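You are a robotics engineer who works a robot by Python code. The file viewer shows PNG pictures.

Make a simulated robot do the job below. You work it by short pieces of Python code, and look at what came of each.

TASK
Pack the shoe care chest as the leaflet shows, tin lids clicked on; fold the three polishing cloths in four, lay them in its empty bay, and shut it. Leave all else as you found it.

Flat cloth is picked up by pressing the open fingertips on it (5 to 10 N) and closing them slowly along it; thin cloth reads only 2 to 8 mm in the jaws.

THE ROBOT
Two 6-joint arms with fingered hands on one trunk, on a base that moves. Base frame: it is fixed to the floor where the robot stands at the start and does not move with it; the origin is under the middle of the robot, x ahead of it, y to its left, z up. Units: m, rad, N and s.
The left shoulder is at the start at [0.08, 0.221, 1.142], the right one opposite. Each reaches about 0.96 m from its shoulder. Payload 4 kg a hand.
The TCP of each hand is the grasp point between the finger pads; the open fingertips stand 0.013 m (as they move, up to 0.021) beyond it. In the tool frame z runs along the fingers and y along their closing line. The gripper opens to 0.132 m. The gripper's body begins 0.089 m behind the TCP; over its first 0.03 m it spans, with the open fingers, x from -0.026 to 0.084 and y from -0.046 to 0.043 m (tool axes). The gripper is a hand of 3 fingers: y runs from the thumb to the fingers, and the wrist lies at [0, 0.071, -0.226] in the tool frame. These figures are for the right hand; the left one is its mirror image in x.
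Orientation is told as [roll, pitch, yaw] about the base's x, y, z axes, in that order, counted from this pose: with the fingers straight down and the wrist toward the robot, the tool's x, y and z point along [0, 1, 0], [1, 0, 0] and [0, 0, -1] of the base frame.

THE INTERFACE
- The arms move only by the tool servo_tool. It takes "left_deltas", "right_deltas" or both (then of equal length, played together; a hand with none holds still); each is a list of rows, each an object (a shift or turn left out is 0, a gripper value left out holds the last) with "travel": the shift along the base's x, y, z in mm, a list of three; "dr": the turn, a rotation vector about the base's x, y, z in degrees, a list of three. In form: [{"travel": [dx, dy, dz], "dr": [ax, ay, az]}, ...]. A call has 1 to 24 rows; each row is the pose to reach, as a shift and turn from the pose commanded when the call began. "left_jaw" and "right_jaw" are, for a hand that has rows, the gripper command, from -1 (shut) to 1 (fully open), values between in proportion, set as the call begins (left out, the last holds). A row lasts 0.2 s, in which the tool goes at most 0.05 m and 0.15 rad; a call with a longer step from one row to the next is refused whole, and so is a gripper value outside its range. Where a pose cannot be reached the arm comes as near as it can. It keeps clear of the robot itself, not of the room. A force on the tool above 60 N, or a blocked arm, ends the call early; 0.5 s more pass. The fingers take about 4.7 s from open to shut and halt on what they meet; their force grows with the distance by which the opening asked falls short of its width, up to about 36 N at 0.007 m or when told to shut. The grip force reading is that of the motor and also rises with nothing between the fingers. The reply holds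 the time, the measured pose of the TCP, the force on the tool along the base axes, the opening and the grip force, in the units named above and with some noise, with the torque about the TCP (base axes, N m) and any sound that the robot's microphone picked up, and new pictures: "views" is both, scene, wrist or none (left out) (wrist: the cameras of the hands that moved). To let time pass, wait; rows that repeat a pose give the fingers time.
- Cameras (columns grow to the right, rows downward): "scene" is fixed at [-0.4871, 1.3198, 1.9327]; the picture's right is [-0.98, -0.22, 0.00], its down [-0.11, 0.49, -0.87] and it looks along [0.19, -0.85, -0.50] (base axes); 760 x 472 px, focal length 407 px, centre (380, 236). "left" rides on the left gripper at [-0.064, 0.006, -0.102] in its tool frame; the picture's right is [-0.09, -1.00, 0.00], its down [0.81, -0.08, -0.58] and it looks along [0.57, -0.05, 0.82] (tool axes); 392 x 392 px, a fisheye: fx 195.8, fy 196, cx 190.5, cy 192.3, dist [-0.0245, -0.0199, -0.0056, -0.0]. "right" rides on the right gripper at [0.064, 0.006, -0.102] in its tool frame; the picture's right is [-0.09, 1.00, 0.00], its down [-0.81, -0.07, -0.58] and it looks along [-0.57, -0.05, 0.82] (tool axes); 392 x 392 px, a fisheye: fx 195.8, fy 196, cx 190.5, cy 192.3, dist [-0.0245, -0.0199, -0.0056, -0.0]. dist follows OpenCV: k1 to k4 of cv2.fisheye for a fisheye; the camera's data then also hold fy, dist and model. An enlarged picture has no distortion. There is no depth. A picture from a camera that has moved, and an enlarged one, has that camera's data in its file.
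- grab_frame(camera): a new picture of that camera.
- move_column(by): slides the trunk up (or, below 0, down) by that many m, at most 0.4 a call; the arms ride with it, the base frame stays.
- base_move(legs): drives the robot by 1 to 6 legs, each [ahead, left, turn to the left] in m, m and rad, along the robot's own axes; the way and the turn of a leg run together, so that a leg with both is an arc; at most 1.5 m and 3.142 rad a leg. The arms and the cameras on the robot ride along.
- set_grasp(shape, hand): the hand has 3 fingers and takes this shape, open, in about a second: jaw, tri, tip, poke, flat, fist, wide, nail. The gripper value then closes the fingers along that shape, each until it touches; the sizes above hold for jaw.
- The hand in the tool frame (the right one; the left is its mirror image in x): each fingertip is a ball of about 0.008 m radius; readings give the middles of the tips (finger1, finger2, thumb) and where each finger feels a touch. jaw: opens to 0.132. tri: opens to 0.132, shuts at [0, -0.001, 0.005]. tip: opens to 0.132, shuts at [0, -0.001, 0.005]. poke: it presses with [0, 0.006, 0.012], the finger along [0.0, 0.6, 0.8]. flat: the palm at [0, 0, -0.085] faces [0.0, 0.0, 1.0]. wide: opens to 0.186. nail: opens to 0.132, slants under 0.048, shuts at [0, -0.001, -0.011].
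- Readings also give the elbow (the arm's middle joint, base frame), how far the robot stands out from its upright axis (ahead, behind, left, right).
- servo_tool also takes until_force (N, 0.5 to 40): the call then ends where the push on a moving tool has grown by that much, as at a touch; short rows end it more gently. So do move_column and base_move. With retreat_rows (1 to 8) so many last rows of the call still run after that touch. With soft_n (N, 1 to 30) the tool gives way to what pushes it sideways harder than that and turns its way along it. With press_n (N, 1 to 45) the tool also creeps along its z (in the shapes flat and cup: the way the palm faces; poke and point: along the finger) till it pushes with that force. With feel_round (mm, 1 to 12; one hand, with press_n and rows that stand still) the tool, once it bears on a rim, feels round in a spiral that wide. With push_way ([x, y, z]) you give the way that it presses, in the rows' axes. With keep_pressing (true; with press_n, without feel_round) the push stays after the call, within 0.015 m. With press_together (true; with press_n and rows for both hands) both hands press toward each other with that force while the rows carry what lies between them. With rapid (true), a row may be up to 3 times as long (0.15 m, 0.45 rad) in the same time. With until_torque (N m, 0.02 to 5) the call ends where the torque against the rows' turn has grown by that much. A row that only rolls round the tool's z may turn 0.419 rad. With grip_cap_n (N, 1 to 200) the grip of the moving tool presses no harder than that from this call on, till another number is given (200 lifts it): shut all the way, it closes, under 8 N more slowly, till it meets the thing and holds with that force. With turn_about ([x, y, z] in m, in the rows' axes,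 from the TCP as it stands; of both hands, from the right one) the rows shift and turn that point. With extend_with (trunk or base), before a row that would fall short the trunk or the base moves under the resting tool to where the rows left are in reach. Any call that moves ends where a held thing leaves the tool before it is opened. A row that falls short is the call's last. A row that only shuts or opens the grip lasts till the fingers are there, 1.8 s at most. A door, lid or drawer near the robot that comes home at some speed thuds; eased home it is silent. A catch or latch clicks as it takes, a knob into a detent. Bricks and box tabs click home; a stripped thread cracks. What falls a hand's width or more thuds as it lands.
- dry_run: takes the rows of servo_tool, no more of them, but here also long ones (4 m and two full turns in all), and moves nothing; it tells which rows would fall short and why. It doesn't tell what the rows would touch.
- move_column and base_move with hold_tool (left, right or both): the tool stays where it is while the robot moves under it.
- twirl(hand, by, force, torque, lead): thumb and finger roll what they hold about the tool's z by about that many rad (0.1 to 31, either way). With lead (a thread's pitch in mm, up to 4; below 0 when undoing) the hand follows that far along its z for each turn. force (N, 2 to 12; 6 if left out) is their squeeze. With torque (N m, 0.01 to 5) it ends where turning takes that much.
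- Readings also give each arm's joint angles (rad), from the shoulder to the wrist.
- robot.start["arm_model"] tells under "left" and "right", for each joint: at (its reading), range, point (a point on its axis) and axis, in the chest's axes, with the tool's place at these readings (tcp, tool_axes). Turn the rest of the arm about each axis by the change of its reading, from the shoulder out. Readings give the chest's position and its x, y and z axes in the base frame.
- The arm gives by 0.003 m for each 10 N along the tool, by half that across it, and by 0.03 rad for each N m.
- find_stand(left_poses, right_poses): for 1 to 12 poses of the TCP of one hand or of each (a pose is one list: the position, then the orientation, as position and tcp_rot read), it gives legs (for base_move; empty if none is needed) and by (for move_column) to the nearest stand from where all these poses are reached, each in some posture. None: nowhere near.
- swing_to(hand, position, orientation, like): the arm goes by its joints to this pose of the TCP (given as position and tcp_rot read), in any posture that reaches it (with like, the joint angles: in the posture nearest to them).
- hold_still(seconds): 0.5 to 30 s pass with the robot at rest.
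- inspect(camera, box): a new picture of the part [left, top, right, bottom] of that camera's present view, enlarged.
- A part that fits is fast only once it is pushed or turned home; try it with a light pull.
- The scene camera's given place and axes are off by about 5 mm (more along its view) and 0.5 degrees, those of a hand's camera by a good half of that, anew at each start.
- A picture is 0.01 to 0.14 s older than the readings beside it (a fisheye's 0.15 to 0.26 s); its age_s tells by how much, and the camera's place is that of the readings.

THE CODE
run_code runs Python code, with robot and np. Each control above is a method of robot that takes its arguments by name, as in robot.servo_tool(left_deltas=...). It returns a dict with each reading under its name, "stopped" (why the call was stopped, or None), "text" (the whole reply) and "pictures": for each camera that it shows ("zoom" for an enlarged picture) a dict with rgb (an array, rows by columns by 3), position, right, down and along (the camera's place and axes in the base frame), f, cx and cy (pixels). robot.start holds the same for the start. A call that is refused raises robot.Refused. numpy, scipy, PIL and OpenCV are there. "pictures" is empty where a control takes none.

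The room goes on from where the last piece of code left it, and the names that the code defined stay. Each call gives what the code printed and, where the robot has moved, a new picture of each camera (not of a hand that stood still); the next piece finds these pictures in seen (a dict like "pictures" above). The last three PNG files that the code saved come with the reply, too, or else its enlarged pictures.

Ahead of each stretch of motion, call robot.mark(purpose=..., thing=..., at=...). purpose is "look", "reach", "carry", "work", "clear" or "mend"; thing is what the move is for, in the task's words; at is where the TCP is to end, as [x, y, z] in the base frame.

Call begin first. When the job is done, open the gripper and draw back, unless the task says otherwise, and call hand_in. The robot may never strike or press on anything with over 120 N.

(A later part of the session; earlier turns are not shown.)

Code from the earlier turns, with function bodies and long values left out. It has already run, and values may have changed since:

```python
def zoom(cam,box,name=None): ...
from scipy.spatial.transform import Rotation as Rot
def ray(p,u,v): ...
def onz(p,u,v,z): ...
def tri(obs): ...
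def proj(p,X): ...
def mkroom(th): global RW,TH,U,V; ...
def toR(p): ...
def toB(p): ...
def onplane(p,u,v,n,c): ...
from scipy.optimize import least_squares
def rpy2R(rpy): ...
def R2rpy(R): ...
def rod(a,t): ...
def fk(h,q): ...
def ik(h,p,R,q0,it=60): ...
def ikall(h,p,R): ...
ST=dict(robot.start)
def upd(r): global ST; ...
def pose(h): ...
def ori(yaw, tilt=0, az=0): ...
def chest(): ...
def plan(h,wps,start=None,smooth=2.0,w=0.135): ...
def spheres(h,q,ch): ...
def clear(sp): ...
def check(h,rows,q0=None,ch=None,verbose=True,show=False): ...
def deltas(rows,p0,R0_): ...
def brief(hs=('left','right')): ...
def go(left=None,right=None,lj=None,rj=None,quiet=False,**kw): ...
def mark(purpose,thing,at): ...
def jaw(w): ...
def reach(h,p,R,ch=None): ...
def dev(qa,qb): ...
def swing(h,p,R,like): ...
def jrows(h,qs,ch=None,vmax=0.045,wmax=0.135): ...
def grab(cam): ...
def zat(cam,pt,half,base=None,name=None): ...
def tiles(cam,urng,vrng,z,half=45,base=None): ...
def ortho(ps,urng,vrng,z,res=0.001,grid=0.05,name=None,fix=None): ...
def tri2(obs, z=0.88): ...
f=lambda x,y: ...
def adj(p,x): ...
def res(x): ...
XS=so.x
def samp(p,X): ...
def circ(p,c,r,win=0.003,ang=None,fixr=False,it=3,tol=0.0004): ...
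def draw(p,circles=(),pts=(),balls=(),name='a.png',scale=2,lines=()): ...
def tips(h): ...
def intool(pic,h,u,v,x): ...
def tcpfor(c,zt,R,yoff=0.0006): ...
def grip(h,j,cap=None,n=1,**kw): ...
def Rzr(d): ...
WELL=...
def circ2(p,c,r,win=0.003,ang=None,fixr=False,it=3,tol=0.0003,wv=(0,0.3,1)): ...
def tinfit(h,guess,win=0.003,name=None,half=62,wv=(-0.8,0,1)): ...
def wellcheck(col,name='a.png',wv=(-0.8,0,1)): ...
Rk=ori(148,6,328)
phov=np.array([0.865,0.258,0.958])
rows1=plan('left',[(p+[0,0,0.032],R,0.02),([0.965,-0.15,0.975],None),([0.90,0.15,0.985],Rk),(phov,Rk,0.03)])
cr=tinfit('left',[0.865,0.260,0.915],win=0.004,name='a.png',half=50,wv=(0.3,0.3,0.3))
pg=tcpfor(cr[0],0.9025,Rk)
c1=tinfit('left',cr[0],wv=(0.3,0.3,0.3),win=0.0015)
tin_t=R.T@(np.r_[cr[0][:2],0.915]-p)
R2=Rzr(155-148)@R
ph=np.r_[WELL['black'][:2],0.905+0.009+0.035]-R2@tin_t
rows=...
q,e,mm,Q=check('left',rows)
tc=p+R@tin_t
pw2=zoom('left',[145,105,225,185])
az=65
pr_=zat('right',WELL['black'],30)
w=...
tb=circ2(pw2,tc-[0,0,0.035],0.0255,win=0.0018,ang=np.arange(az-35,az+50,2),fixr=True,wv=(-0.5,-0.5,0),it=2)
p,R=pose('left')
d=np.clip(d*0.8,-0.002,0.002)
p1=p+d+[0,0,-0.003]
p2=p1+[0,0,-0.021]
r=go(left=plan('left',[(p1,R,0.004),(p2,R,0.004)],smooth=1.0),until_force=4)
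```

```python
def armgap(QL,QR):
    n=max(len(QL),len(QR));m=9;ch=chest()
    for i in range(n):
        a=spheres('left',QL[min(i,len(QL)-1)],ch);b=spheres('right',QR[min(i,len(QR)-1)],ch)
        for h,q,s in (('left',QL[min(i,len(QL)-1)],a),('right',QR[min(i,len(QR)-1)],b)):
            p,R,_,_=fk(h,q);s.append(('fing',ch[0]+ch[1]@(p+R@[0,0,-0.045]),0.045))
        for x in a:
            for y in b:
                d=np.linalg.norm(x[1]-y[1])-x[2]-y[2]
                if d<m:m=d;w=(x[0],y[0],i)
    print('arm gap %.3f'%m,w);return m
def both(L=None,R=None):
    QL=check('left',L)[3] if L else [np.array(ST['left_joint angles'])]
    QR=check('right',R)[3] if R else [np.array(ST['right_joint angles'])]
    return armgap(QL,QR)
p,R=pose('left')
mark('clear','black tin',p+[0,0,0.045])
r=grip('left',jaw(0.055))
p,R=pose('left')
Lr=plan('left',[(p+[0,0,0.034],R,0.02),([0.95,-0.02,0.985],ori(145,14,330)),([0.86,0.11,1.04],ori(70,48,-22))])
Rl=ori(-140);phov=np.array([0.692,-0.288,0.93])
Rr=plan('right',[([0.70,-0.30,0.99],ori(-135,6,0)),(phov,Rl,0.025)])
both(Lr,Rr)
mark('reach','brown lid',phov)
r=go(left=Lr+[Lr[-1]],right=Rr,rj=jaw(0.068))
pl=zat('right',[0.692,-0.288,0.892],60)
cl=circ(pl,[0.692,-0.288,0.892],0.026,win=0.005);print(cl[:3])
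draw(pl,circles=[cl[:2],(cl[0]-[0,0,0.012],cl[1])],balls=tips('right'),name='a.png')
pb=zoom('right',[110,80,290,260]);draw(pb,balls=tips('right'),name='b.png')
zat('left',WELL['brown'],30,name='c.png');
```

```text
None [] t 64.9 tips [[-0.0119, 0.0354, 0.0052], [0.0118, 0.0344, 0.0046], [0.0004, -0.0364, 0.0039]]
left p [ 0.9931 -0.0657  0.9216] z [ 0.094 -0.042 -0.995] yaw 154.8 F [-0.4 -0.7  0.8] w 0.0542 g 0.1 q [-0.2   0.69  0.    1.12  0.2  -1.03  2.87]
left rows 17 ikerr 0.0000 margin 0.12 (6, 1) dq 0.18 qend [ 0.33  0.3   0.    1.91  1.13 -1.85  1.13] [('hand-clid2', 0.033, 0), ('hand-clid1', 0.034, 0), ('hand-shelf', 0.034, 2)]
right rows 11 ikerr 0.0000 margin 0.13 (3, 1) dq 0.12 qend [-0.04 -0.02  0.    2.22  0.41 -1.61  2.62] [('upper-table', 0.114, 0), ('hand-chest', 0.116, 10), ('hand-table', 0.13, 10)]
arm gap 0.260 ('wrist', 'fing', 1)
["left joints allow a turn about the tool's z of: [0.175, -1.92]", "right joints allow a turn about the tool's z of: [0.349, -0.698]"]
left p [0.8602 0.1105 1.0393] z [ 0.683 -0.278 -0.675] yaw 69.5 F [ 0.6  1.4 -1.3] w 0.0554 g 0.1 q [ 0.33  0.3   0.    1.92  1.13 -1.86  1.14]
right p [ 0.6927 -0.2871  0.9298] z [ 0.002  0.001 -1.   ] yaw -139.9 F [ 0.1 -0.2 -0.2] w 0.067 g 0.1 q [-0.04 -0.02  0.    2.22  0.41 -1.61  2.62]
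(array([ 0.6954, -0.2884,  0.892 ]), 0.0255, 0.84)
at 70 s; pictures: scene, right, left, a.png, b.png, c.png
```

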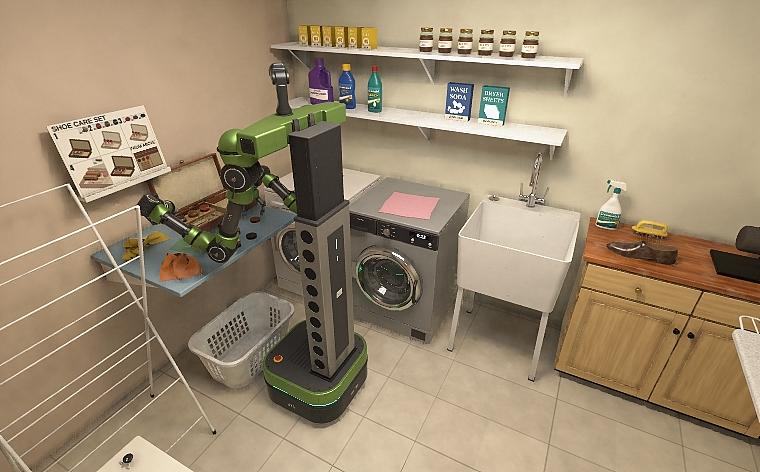

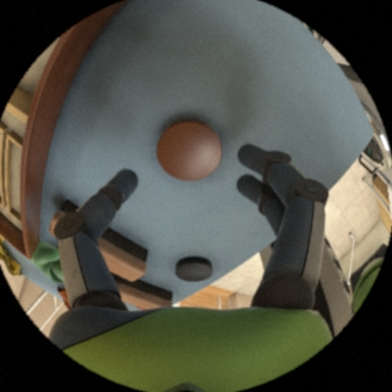

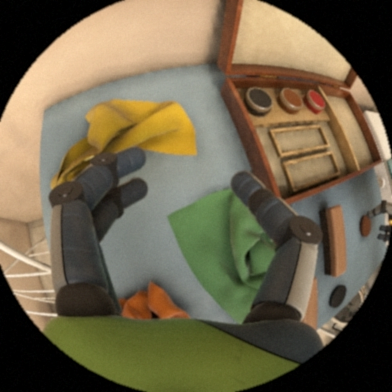

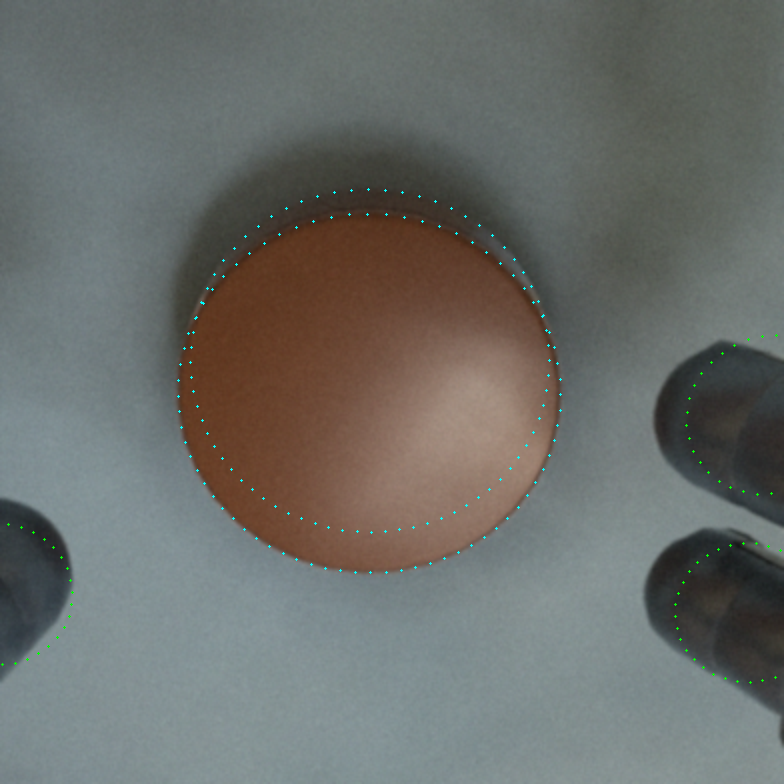

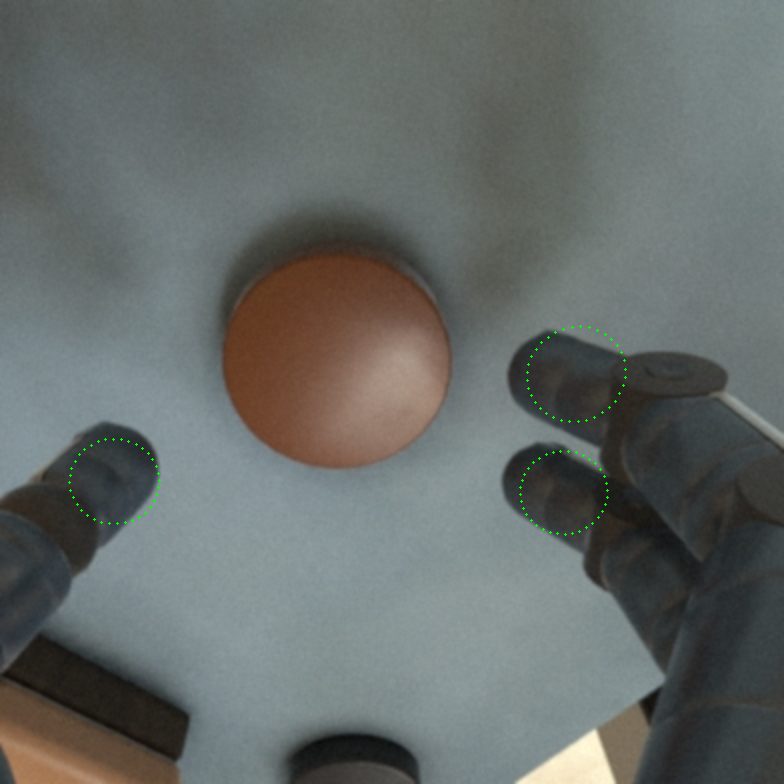

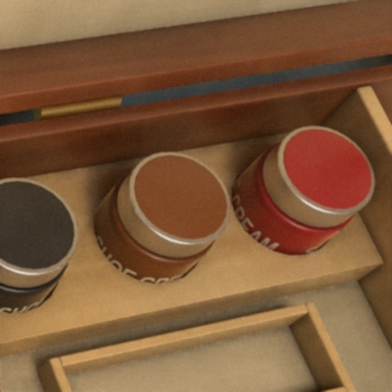

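```python
CAMFIX=dict(right=np.array([-0.0007,0.0016,0]),left=np.array([0,-0.0003,0.]))
def fixp(p,h):
    q=dict(p);q['position']=np.array(p['position'])+toB(pose(h)[1]@CAMFIX[h]);return q
_zoom=zoom
def zoom(cam,box,name=None):
    p=_zoom(cam,box,name);return fixp(p,cam) if cam in CAMFIX else adj(p,XS)
def grab(cam):
    p=robot.grab_frame(camera=cam)['pictures'][cam];return fixp(p,cam) if cam in CAMFIX else adj(p,XS)
def lidfit(guess,win=0.004,name=None,half=62,r=0.0255):
    pl=zat('right',guess,half);c=circ(pl,guess,r,win=win)
    if name:draw(pl,circles=[c[:2],(c[0]-[0,0,0.012],c[1])],balls=tips('right'),name=name)
    return c[:3]
cl=lidfit([0.694,-0.288,0.892]);print(cl)
pg=tcpfor(cl[0],0.886,Rl)
mark('reach','brown lid',pg)
r=go(right=plan('right',[(pg+[0,0,0.012],Rl,0.012),(pg,Rl,0.004)],smooth=1.0),until_force=3)
print(tips('right'))
mark('work','grip the brown lid',pose('right')[0])
r=grip('right',-1,cap=20);print(ST['right_touch'])
c2=lidfit(cl[0],name='a.png');print(c2);p,R=pose('right');print(R.T@(c2[0]-p))
```

```text
(array([ 0.6938, -0.2888,  0.892 ]), 0.0255, 0.86)
STOPPED: stopped in row 7 (right hand): the force on the tool changed by as much as was asked; the commanded pose now lies on the row's line, as far along as the tool got
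["right joints allow a turn about the tool's z of: [0.349, -0.873]", "stopped in row 7 (right hand): the force on the tool changed by as much as was asked; the commanded pose now lies on the row's line, as far along as the tool got"]
right p [ 0.6942 -0.2894  0.8944] z [ 0.002  0.001 -1.   ] yaw -139.9 F [ 0.2  0.1 -0.3] w 0.0675 g 0.1 q [-0.04 -0.06  0.    2.15  0.41 -1.51  2.57]
[array([ 0.6699, -0.3264,  0.8895]), array([ 0.6545, -0.3083,  0.8882]), array([ 0.7269, -0.261 ,  0.8906])]
None [] t 73.8 tips [[0.0125, 0.0315, 0.0055], [-0.0119, 0.0333, 0.0042], [0.0002, -0.03, 0.0025]]
right p [ 0.694  -0.2893  0.8947] z [ 0.002  0.001 -1.   ] yaw -139.9 F [-0.1  0.2 -0.1] w 0.0466 g 20.0 q [-0.04 -0.06  0.    2.15  0.41 -1.51  2.57]
[[0.0089, 0.0248, 0.0045], [-0.011, 0.0276, 0.0053], [-0.0006, -0.0246, 0.0051]]
(array([ 0.6924, -0.2885,  0.892 ]), 0.0251, 0.83)
[-0.0017  0.0007  0.0027]
at 74 s; pictures: scene, right, a.png
```

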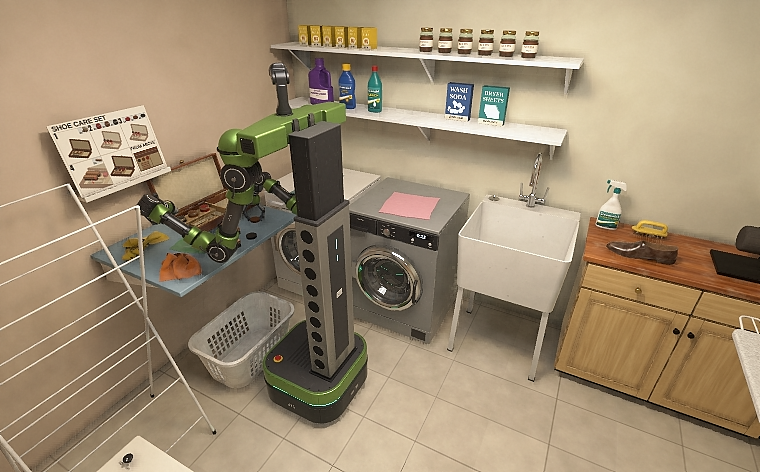

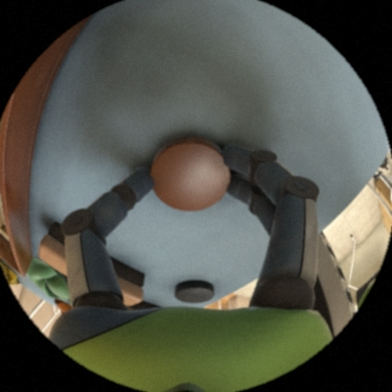

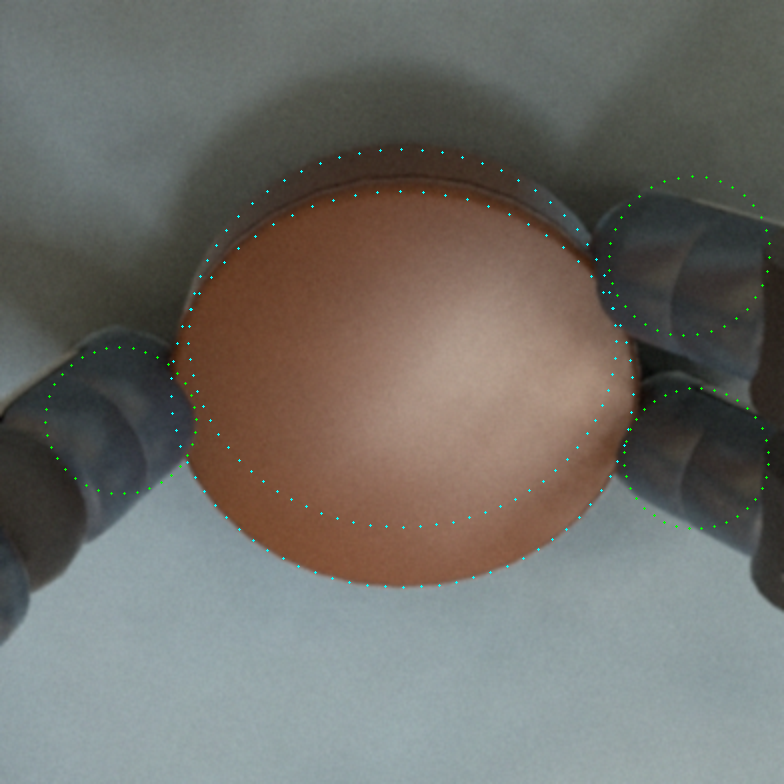

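```python
TIN={}
for col,wv in (('black',(0.3,0.3,0.3)),('brown',(-0.5,0,1)),('red',(-0.8,0,1))):
    g=WELL[col]+[0,0,0.019];pt=zat('left',g,20);TIN[col]=circ2(pt,g,0.0218,win=0.004,wv=wv);print(col,TIN[col])
pl=zoom('right',[135,115,245,225])
c3=circ2(pl,[0.6929,-0.289,0.8925],0.0255,win=0.0012,wv=(-1,0,0.6),it=2,tol=0.0004);print(c3)
draw(pl,circles=[c3[:2],(c3[0]-[0,0,0.0115],c3[1])],name='a.png')
p,R=pose('right');lid_t=R.T@(c3[0]-p);print(lid_t)
ph=np.array([0.9928,-0.1423,0.924+0.012+0.018])-R@lid_t
rows=plan('right',[(p+[0.005,0,0.06],R,0.03),([0.93,-0.17,0.975],R),(ph+[-0.01,0,0.008],R,0.03),(ph,R,0.015)])
both(None,rows)
mark('carry','brown lid to the brown tin',ph)
r=go(right=rows+[rows[-1]])
zoom('right',[110,60,270,220],'b.png');zat('left',WELL['brown']+[0,0,0.03],25,name='c.png');
```

```text
black (array([ 0.9988, -0.0668,  0.9235]), 0.0221, 0.98)
brown (array([ 0.9973, -0.1446,  0.9235]), 0.022, 1.0)
red (array([ 0.9932, -0.218 ,  0.9235]), 0.0255, 0.27)
(array([ 0.6926, -0.2891,  0.8925]), 0.0251, 0.8)
[-0.0011  0.0009  0.0022]
right rows 13 ikerr 0.0000 margin 0.29 (6, 7) dq 0.18 qend [-0.25  0.86  0.    0.92  0.32 -1.15  2.65] [('hand-clid2', 0.005, 12), ('hand-clid3', 0.016, 12), ('hand-clid1', 0.042, 12)]
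arm gap 0.220 ('fing', 'hand', 9)
["right joints allow a turn about the tool's z of: [0.175, -0.873]"]
right p [ 0.9943 -0.1417  0.955 ] z [-0.008 -0.004 -1.   ] yaw -140.0 F [-0.7  0.4 -0.3] w 0.0466 g 19.3 q [-0.25  0.86  0.    0.94  0.31 -1.17  2.66]
at 77 s; pictures: scene, right, a.png, b.png, c.png
```

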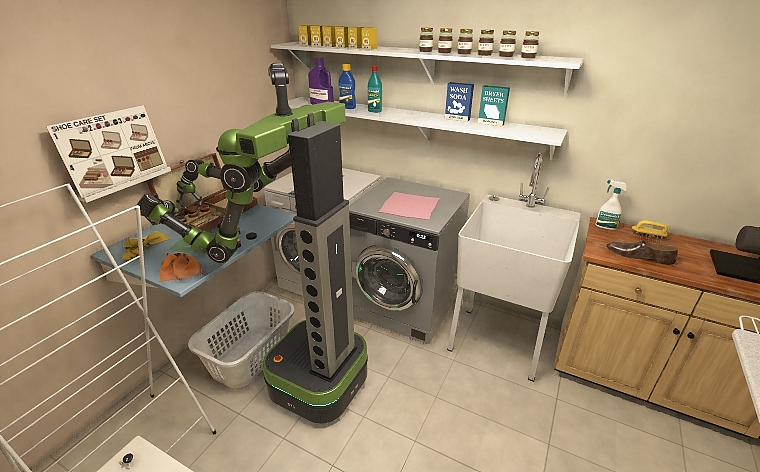

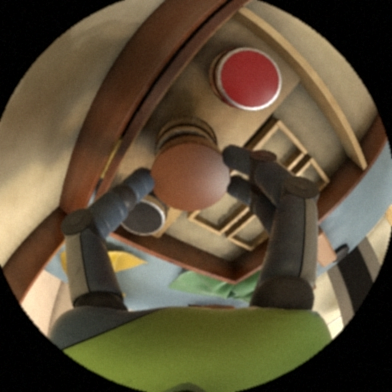

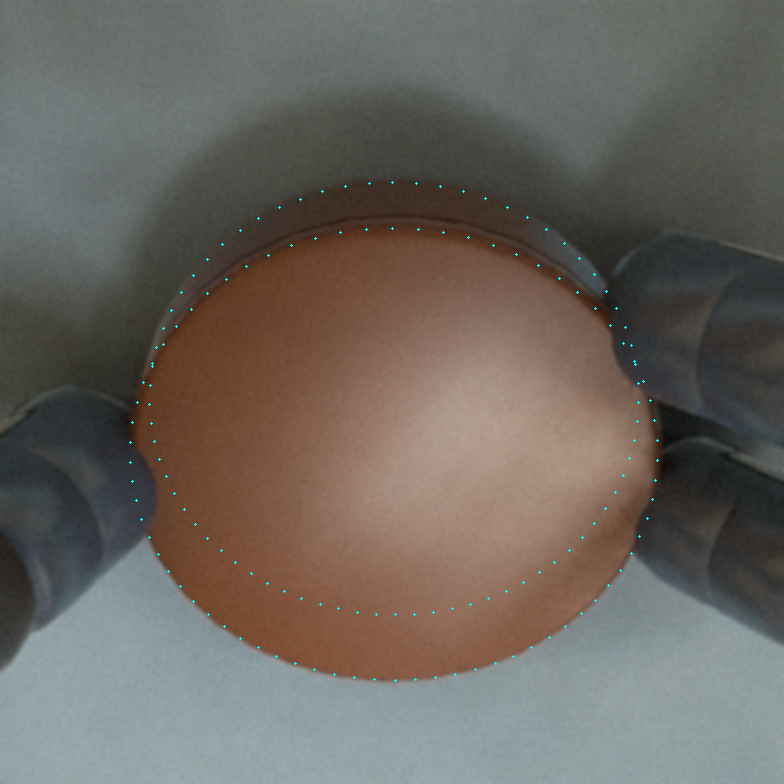

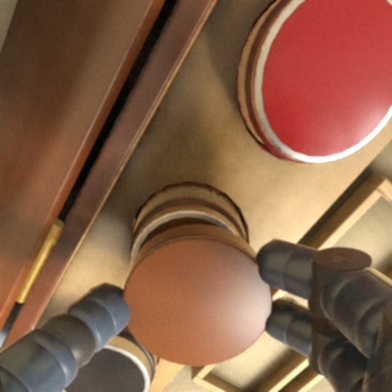

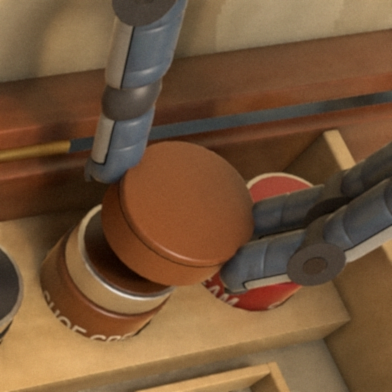

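```python
pr_=zoom('right',[200,30,300,130])
cR=circ2(pr_,WELL['red']+[0,0,0.0215],0.0218,win=0.003,wv=(-0.8,0,1));print('red',cR)
cam=toR(pr_['position']);zt=cam[2]-(cam[2]-0.926)*0.0218/cR[1];print('ztop',zt)
p,R=pose('right');lc=p+R@lid_t
pw2=zoom('right',[140,110,240,210])
az=-50
cB=circ2(pw2,[0.994,-0.1423,zt],0.0218,win=0.002,ang=np.arange(az-45,az+45,2),fixr=True,wv=(0,0.5,0.5));print('brown',cB)
cL=circ2(pw2,lc,0.0251,win=0.001,wv=(-1,0,0.6),it=2,tol=0.0004);print('lid',cL,lc)
draw(pw2,circles=[cB[:2],cL[:2],(cL[0]-[0,0,0.0115],0.0253)],name='a.png')
pt=zat('left',WELL['brown']+[0,0,0.03],20)
cBl=circ2(pt,[0.995,-0.142,zt],0.0218,win=0.002,ang=np.arange(70,210,3),fixr=True,wv=(0,0.5,0.5));print('brown L',cBl)
cLl=circ(pt,lc,0.0255,win=0.003,fixr=True);print('lid L',cLl[:3])
draw(pt,circles=[cBl[:2],cLl[:2],(cLl[0]-[0,0,0.0115],0.0255)],name='b.png')
```

```text
red (array([ 0.9959, -0.2171,  0.926 ]), 0.0208, 1.0)
ztop 0.9197155865505785
brown (array([ 0.9945, -0.1408,  0.9197]), 0.0218, 0.53)
lid (array([ 0.9927, -0.1412,  0.9528]), 0.0252, 0.66) [ 0.9929 -0.1415  0.9528]
brown L (array([ 0.994 , -0.1429,  0.9197]), 0.0218, 0.32)
lid L (array([ 0.9928, -0.1434,  0.9528]), 0.0255, 0.42)
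at 77 s; pictures: a.png, b.png
```

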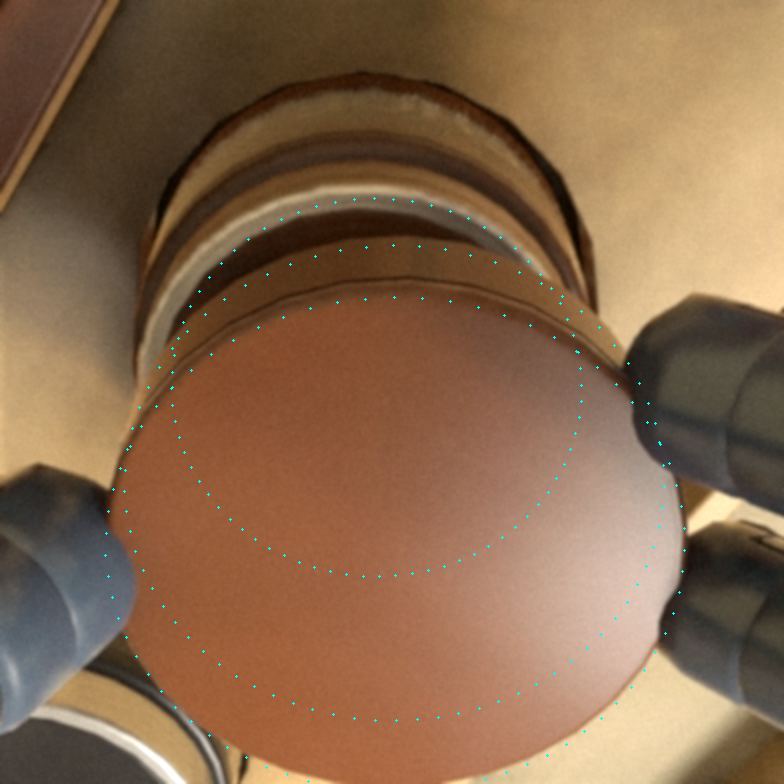

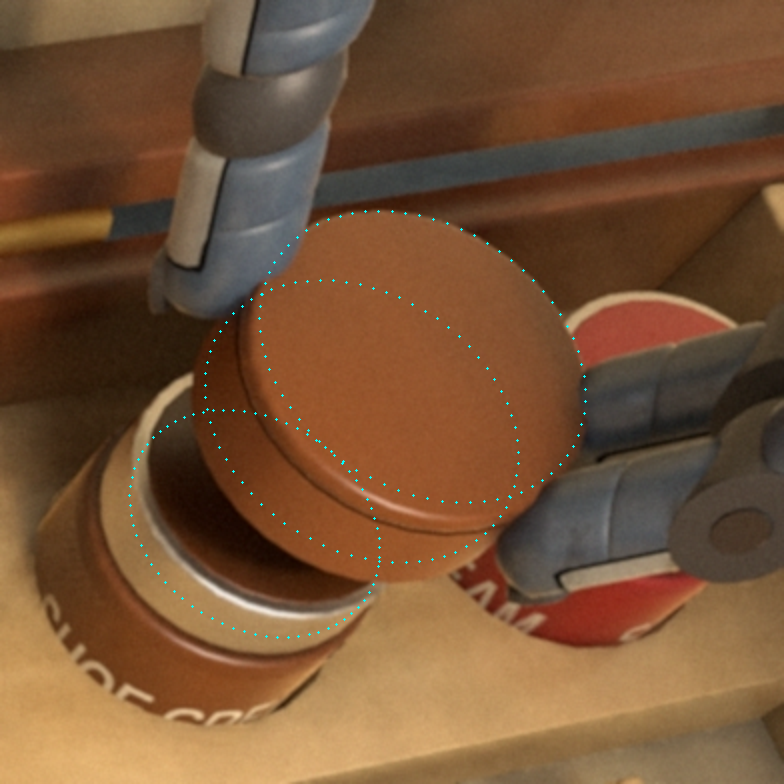

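```python
Rpick=ori(-139.9)@np.eye(3)
Rpick=Rot.from_rotvec([0.001,-0.002,0]).as_matrix()@ori(-140)
p,R=pose('right');p1=p+[0.003,-0.001,-0.011]
mark('carry','brown lid onto the brown tin',p1)
r=go(right=plan('right',[(p1,Rpick,0.005)],smooth=1.5)+[(p1,Rpick)],until_force=3)
CAMFIX['right']=np.array([0.0027,0.0018,-0.005])
p,R=pose('right');lc=p+R@np.array([-0.0008,0.0009,0.0017])
pw2=zoom('right',[140,110,240,210]);pt=zat('left',WELL['brown']+[0,0,0.025],18)
draw(pw2,circles=[(lc,0.0262),(lc-[0,0,0.012],0.0265)],name='a.png');draw(pt,circles=[(lc,0.0262),(lc-[0,0,0.012],0.0265)],name='b.png');print(lc)
```

```text
["right joints allow a turn about the tool's z of: [0.175, -0.698]"]
right p [ 0.9975 -0.1426  0.9447] z [ 0.007  0.003 -1.   ] yaw -140.0 F [ 0.3  0.5 -0.1] w 0.0466 g 20.4 q [-0.25  0.85  0.    0.92  0.32 -1.13  2.64]
[ 0.9963 -0.1426  0.943 ]
at 78 s; pictures: scene, right, a.png, b.png
```

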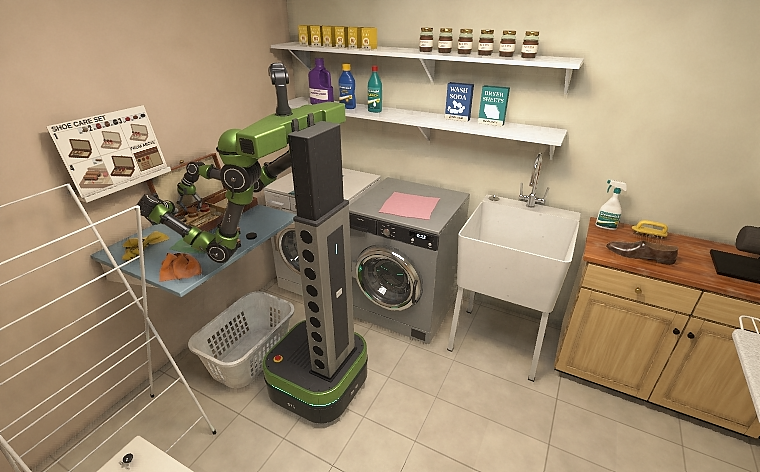

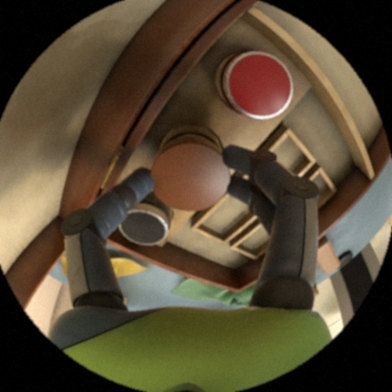

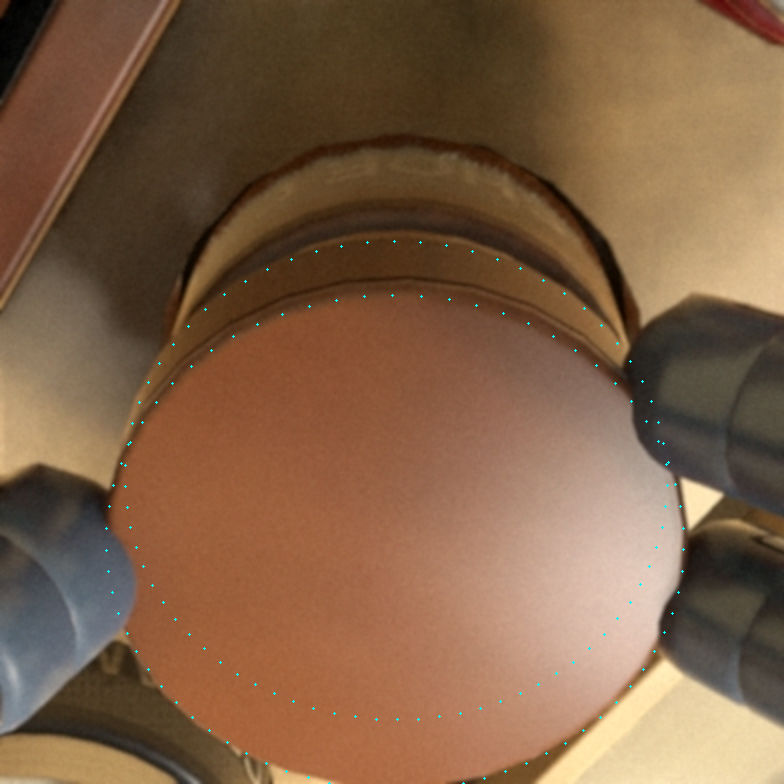

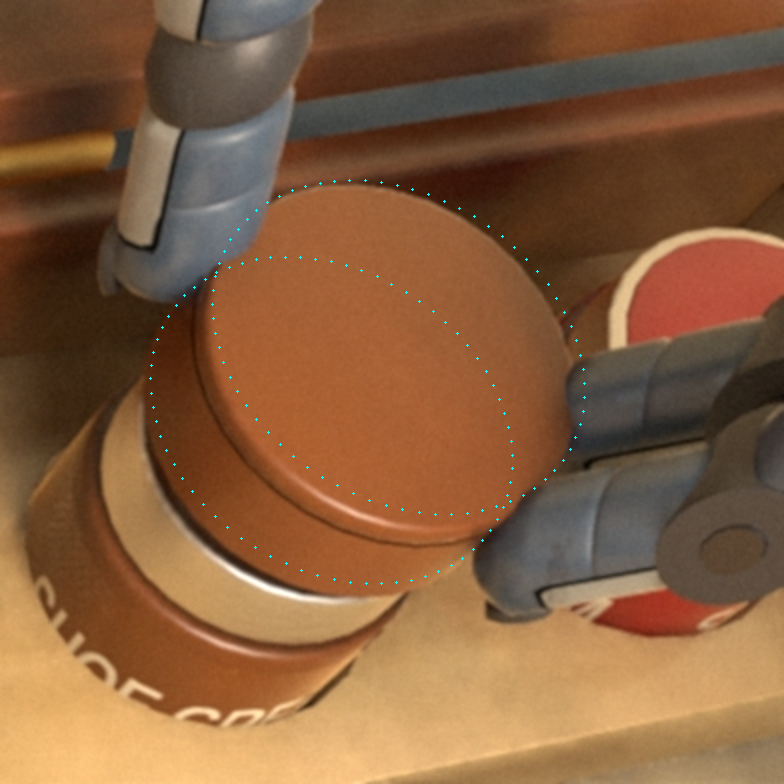

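```python
def pixcirc(p,px,z,r):
    E=np.array([toR(onz(p,u/2,v/2,z)) for u,v in px]);c0=E.mean(0)[:2]+(E.mean(0)[:2]-toR(p['position'])[:2])/np.linalg.norm(E.mean(0)[:2]-toR(p['position'])[:2])*r
    so=least_squares(lambda x:np.linalg.norm(E[:,:2]-x,axis=1)-r,c0);return np.r_[so.x,z]
def stereo(fa,fb,z0):
    # fa,fb: z-> centre ; find z where they agree best
    zs=z0+np.linspace(-0.006,0.006,25);d=[np.linalg.norm(fa(z)-fb(z)) for z in zs];z=zs[int(np.argmin(d))];return fa(z),fb(z)
lidR=[(170,345),(232,282),(310,245),(397,233),(490,247),(560,285),(615,335)]
lidL=[(143,400),(160,470),(200,520),(260,568),(330,594),(385,596),(440,575)]
bodyL=[(100,470),(115,535),(160,590),(225,632),(300,646),(360,632)]
wellR=[(178,285),(207,232),(250,182),(320,145),(400,133),(480,145),(555,182),(610,240),(635,300)]
for z in (0.929,0.931,0.933):print('lid',pixcirc(pw2,lidR,z,0.0265),pixcirc(pt,lidL,z,0.0265))
for z in (0.914,0.916,0.918):print('neck',pixcirc(pt,bodyL,z,0.024))
print('well',pixcirc(pw2,wellR,0.906,0.0266))
pr_=zoom('right',[200,30,300,130]);print(circ2(pr_,WELL['red']+[0.002,0,0.0215],0.0218,win=0.003,wv=(-0.8,0,1)))
```

```text
lid [ 0.9963 -0.1426  0.929 ] [ 0.996  -0.1426  0.929 ]
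lid [ 0.9966 -0.1431  0.931 ] [ 0.9948 -0.1404  0.931 ]
lid [ 0.997  -0.1436  0.933 ] [ 0.9936 -0.1382  0.933 ]
neck [ 0.9972 -0.145   0.914 ]
neck [ 0.996  -0.1429  0.916 ]
neck [ 0.9948 -0.1408  0.918 ]
well [ 0.9972 -0.1451  0.906 ]
(array([ 0.9946, -0.2209,  0.926 ]), 0.0218, 1.0)
at 78 s; pictures: 349_zoom.png
```

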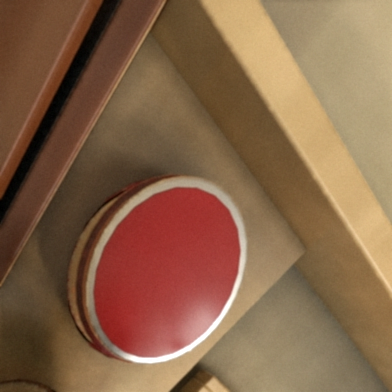

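```python
p,R=pose('right');p1=p+[-0.0002,-0.0015,-0.001];p2=p1+[0,0,-0.016]
Rv=Rot.from_rotvec([0.0,0.001,0]).as_matrix()@ori(-140)
mark('work','press the brown lid on its tin',p2)
r=go(right=plan('right',[(p1,Rv,0.003),(p2,Rv,0.003)],smooth=1.0),until_force=6,grip_cap_n=32,rj=-1)
print(ST['right_moment'],ST['right_touch'])
zoom('right',[140,110,240,210],'a.png');zat('left',WELL['brown']+[0,0,0.02],18,name='b.png');
```

```text
STOPPED: stopped in row 6 (right hand): the force on the tool changed by as much as was asked; the commanded pose now lies on the row's line, as far along as the tool got
["right joints allow a turn about the tool's z of: [0.175, -0.698]", "stopped in row 6 (right hand): the force on the tool changed by as much as was asked; the commanded pose now lies on the row's line, as far along as the tool got"]
right p [ 0.998  -0.1444  0.9368] z [-0.002 -0.002 -1.   ] yaw -140.0 F [ 0.3  0.4 -1.8] w 0.0462 g 31.6 q [-0.24  0.86  0.    0.89  0.32 -1.12  2.64]
[-0.03, 0.04, 0.02] [[0.0091, 0.0248, 0.0049], [-0.0115, 0.0276, 0.0051], [-0.0004, -0.0247, 0.0028]]
at 80 s; pictures: scene, right, a.png, b.png
```

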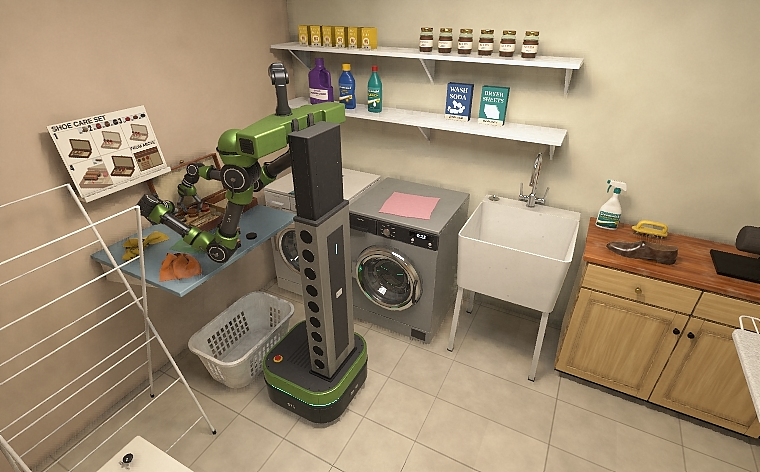

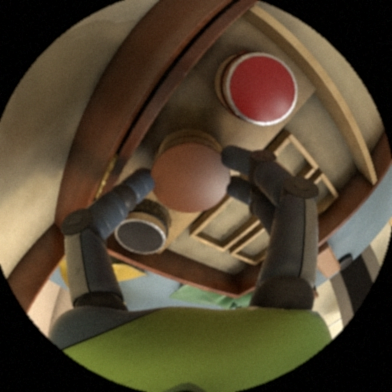

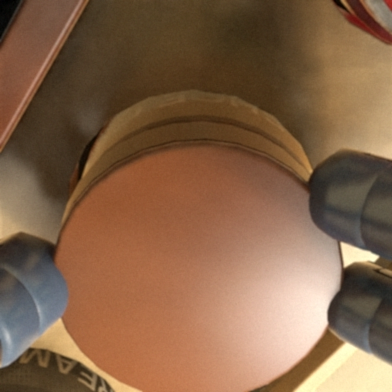

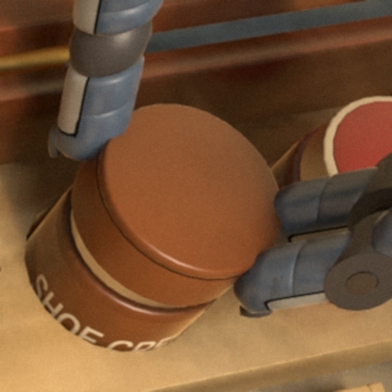

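```python
def press(h,n,rows=6,**kw):
    r=upd(robot.servo_tool(**{h+'_deltas':[dict(travel=[0,0,0],dr=[0,0,0])]*rows},press_n=n,**kw))
    ex=[l for l in r['text'].split('\n') if not any(l.startswith(s) for s in('time','left_','right_','trunk travel','robot x','stands out','chest ','left joints','right joints'))]
    print(r['stopped'],ex,'t',r['time'],r.get(h+'_mean force'));brief([h]);return r
r=press('right',32,rows=6)
print(ST['right_moment'],ST['right_touch'],ST['right_fingertips'])
zoom('right',[140,110,240,210],'a.png');zat('left',WELL['brown']+[0,0,0.02],18,name='b.png');
```

```text
None ['heard: snap'] t 81.4 [-2.32, -0.01, 14.23]
right p [ 0.9998 -0.1434  0.9278] z [ 0.003 -0.004 -1.   ] yaw -139.8 F [-3.7 -1.7 27. ] w 0.048 g 32.4 q [-0.24  0.88  0.    0.81  0.33 -1.06  2.62]
[-0.16, 0.27, 0.13] [[0.009, 0.0269, 0.0041], [-0.0115, 0.0305, 0.0042], [-0.0004, -0.0232, 0.0023]] [[0.0118, 0.031, 0.0046], [-0.0124, 0.0356, 0.0038], [-0.0007, -0.0278, 0.0025]]
at 81 s; pictures: scene, right, a.png, b.png
```

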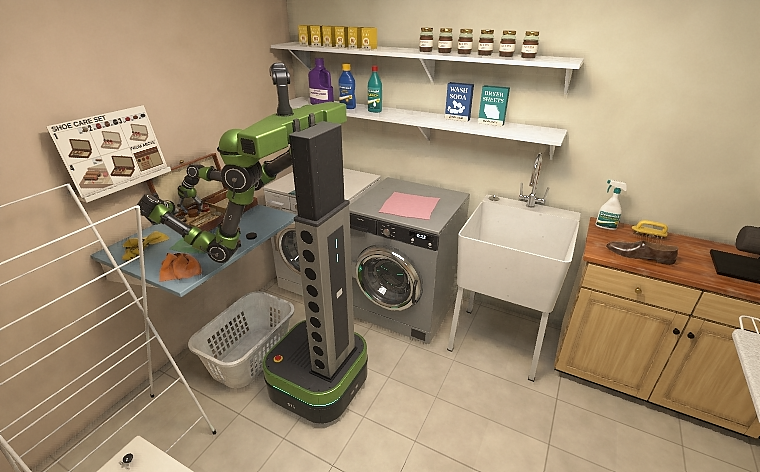

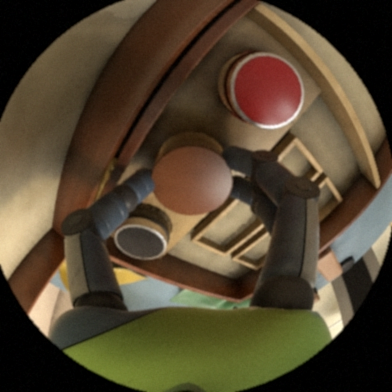

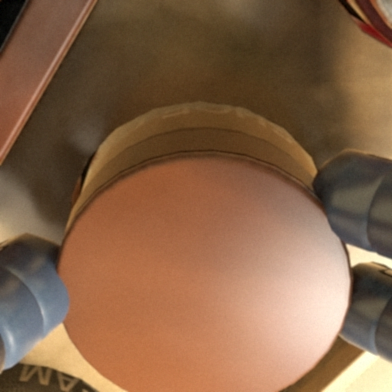

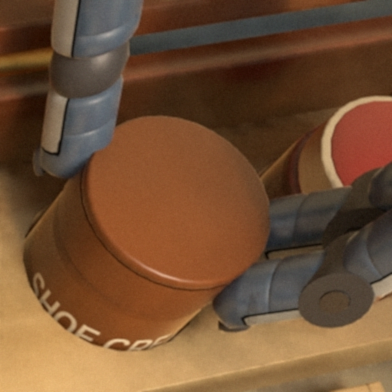

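```python
p,R=pose('right');p1=p+[-0.001,0,0.013]
mark('work','light pull on the brown lid',p+[0,0,0.005])
r=go(right=plan('right',[(p1,R,0.005)],smooth=1.0)+[(p1,R)])
zat('left',WELL['brown']+[0,0,0.02],18,name='b.png');
```

```text
["right joints allow a turn about the tool's z of: [0.175, -0.698]"]
right p [ 0.9988 -0.1438  0.9286] z [-0.001 -0.005 -1.   ] yaw -139.9 F [ 2.1 -0.5  6.9] w 0.0482 g 31.9 q [-0.24  0.86  0.    0.85  0.32 -1.09  2.62]
at 83 s; pictures: scene, b.png
```

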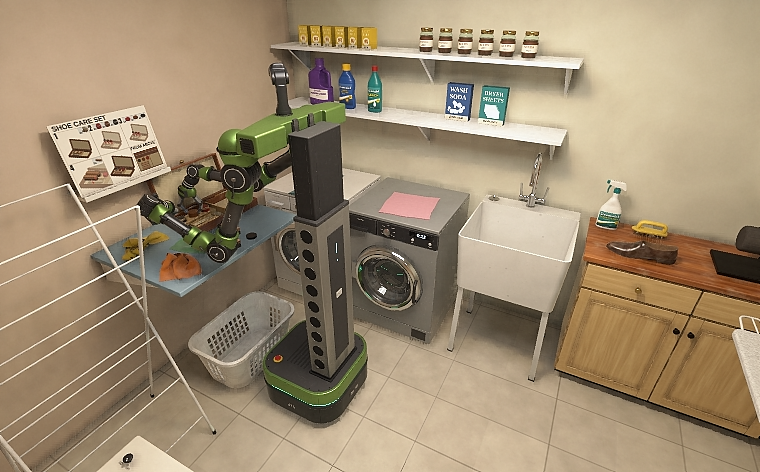

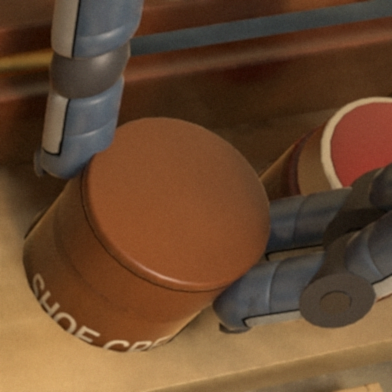

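```python
p,R=pose('right');p1=p+[-0.0005,0,0.009]
r=go(right=plan('right',[(p1,R,0.005)],smooth=1.0)+[(p1,R)])
zat('left',WELL['brown']+[0,0,0.02],18,name='b.png');
```

```text
["right joints allow a turn about the tool's z of: [0.175, -0.698]"]
right p [ 0.9966 -0.1444  0.9324] z [-0.    -0.003 -1.   ] yaw -140.0 F [ 2.9  1.  -2.4] w 0.0478 g 32.2 q [-0.24  0.84  0.    0.89  0.32 -1.11  2.64]
at 84 s; pictures: scene, right, b.png
```

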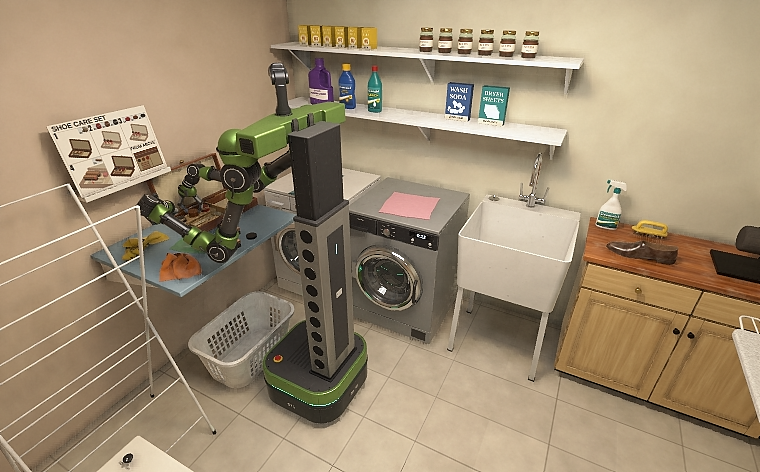

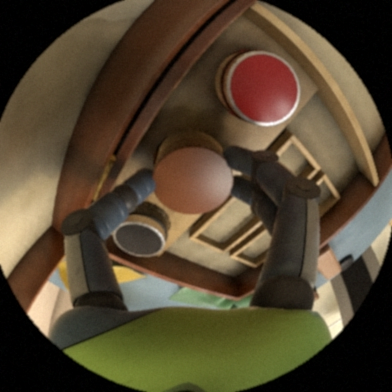

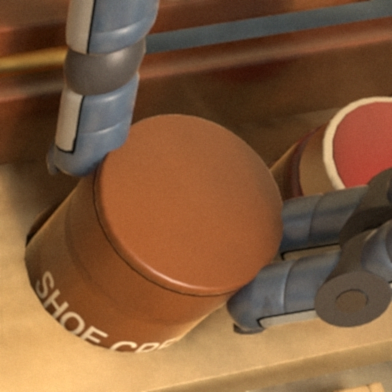

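```python
p,R=pose('right');p1=p+[0.001,0,-0.004]
mark('clear','brown tin with its lid',p1)
r=go(right=plan('right',[(p1,R,0.004)],smooth=1.0))
r=grip('right',jaw(0.06))
p,R=pose('right');Rl=ori(-132);phov=np.array([0.586,-0.141,0.93])
rows=plan('right',[(p+[0,0,0.028],R,0.02),([0.93,-0.15,0.975],R),([0.63,-0.145,0.97],Rl),(phov,Rl,0.025)])
both(None,rows)
mark('reach','black lid',phov)
r=go(right=rows+[rows[-1]])
def lidfit(guess,win=0.004,name=None,half=62,r=0.0264):
    pl=zat('right',guess,half);az=np.degrees(np.arctan2(pose('right')[1][1,0],pose('right')[1][0,0]))
    c=circ(pl,guess,r,win=win,ang=np.arange(az+65,az+296,3))
    if name:draw(pl,circles=[c[:2],(c[0]-[0,0,0.012],c[1])],balls=tips('right'),name=name)
    return c[:3]
cl=lidfit([0.586,-0.141,0.892],name='a.png');print(cl)
zat('left',WELL['brown']+[0,0,0.02],25,name='b.png');
```

```text
["right joints allow a turn about the tool's z of: [0.175, -0.698]"]
right p [ 0.9974 -0.1443  0.9297] z [-0.002 -0.001 -1.   ] yaw -140.0 F [ 1.3  0.5 -0.1] w 0.0478 g 32.3 q [-0.24  0.85  0.    0.87  0.32 -1.1   2.63]
None [] t 85.6 tips [[0.0122, 0.038, 0.0047], [-0.0125, 0.0402, 0.0052], [0.0, -0.0382, 0.0041]]
right p [ 0.9969 -0.1441  0.9294] z [-0.002 -0.001 -1.   ] yaw -140.0 F [-0.6  0.6 -0.1] w 0.0595 g 0.1 q [-0.24  0.85  0.    0.87  0.32 -1.1   2.63]
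right rows 15 ikerr 0.0000 margin 0.07 (6, 14) dq 0.23 qend [-0.58 -0.16  0.    2.36  0.17 -1.52  2.93] [('hand-clid2', 0.001, 0), ('hand-clid3', 0.016, 1), ('hand-clid1', 0.02, 0)]
arm gap 0.183 ('fing', 'hand', 6)
["right joints allow a turn about the tool's z of: [0.0, -1.047]"]
right p [ 0.5853 -0.1416  0.9301] z [ 0.    -0.003 -1.   ] yaw -132.1 F [-0.2  0.3  0.2] w 0.0606 g 0.2 q [-0.59 -0.17  0.    2.37  0.16 -1.52  2.94]
(array([ 0.5865, -0.1472,  0.892 ]), 0.0269, 0.62)
at 89 s; pictures: scene, right, a.png, b.png
```

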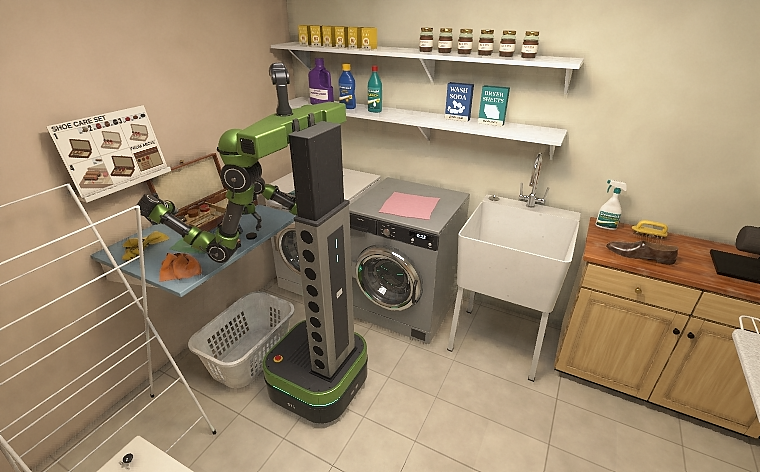

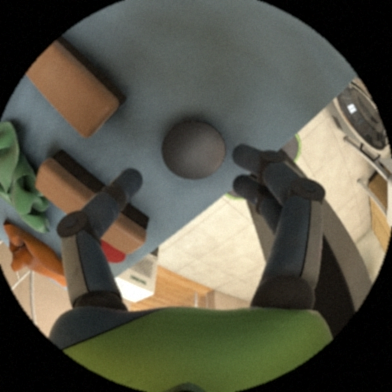

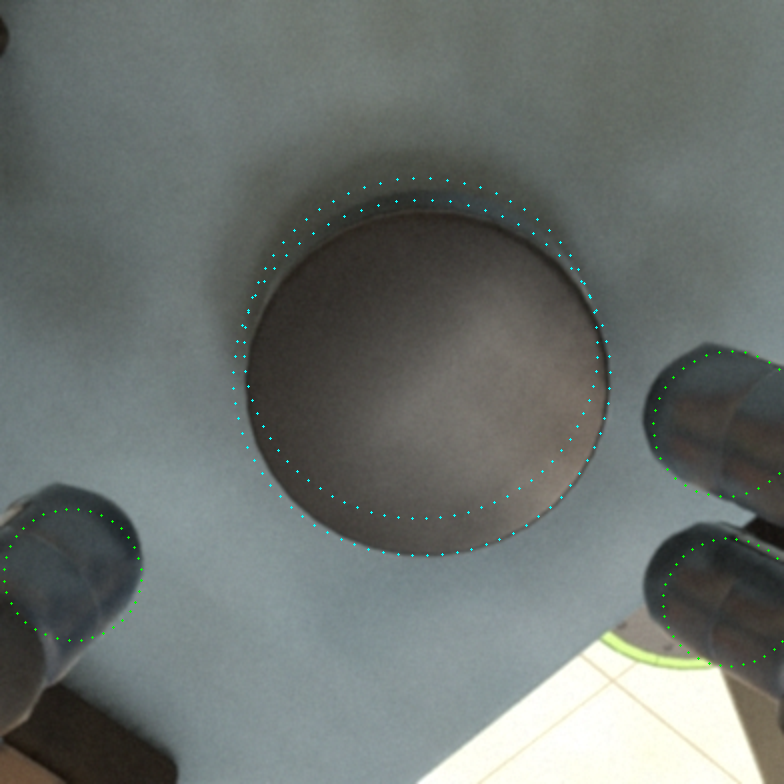

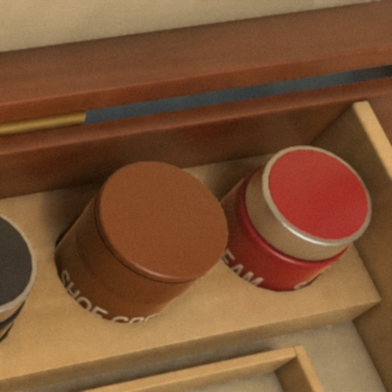

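```python
cl=lidfit(cl[0]+[-0.001,0,0],win=0.003);print(cl)
def picklid(cl,Rl,name):
    pg=tcpfor(cl[0],0.8875,Rl)
    mark('reach',name,pg)
    r=go(right=plan('right',[(pg+[0,0,0.011],Rl,0.012),(pg,Rl,0.004)],smooth=1.0),until_force=3,rj=jaw(0.066))
    assert pose('right')[0][2]<0.897
    mark('work','grip the '+name,pose('right')[0])
    r=grip('right',-1,cap=22)
    c2=lidfit(cl[0],win=0.003);p,R=pose('right');lt=R.T@(c2[0]-p);print(c2,lt);return lt
lid_t=picklid(cl,Rl,'black lid')
p,R=pose('right');Rp=R.copy();R2=Rzr(-6)@R
ph=np.array([0.9965,-0.0675,0.9425])-R2@lid_t
rows=plan('right',[(p+[0.0,0,0.05],R,0.03),([0.66,-0.135,0.975],R),([0.90,-0.075,0.965],R2),(ph+[-0.004,0,0.008],R2,0.03),(ph,R2,0.01)])
both(None,rows)
mark('carry','black lid to the black tin',ph)
r=go(right=rows+[rows[-1]])
p,R=pose('right');lc=p+R@lid_t;print(lc)
pw2=zoom('right',[140,110,240,210]);pt=zat('left',WELL['black']+[0,0,0.025],20)
draw(pw2,circles=[(lc,0.0262),(lc-[0,0,0.0135],0.0265)],name='a.png');draw(pt,circles=[(lc,0.0262),(lc-[0,0,0.0135],0.0265)],name='b.png')
```

```text
(array([ 0.5853, -0.1472,  0.892 ]), 0.0261, 0.9)
STOPPED: stopped in row 6 (right hand): the force on the tool changed by as much as was asked; the commanded pose now lies on the row's line, as far along as the tool got
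["right joints allow a turn about the tool's z of: [0.0, -1.222]", "stopped in row 6 (right hand): the force on the tool changed by as much as was asked; the commanded pose now lies on the row's line, as far along as the tool got"]
right p [ 0.5864 -0.1464  0.8942] z [-0.001 -0.001 -1.   ] yaw -132.1 F [0.1 0.4 1.4] w 0.0653 g 0.2 q [-0.57 -0.22  0.    2.3   0.17 -1.4   2.91]
None [] t 93.2 tips [[0.0117, 0.0307, 0.0048], [-0.0118, 0.0335, 0.0053], [-0.0005, -0.0301, 0.0027]]
right p [ 0.5862 -0.1467  0.8941] z [-0.002 -0.002 -1.   ] yaw -132.1 F [-0.3  0.1  1.7] w 0.0469 g 22.1 q [-0.57 -0.22  0.    2.3   0.17 -1.4   2.91]
(array([ 0.5846, -0.1468,  0.892 ]), 0.026, 0.87) [-0.0011  0.0012  0.0021]
right rows 16 ikerr 0.0000 margin 0.09 (6, 2) dq 0.20 qend [-0.35  1.    0.    0.62  0.3  -0.98  2.67] [('hand-clid2', -0.002, 15), ('hand-clid3', 0.011, 15), ('wrist-shelf', 0.013, 15)]
arm gap 0.122 ('fing', 'hand', 9)
["right joints allow a turn about the tool's z of: [0.175, -0.349]"]
right p [ 0.9977 -0.0671  0.9445] z [ 0.002  0.004 -1.   ] yaw -138.1 F [-0.3  0.3 -0.2] w 0.0467 g 21.8 q [-0.35  0.96  0.    0.7   0.29 -1.02  2.69]
[ 0.9961 -0.0671  0.9424]
at 97 s; pictures: scene, right, a.png, b.png
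```

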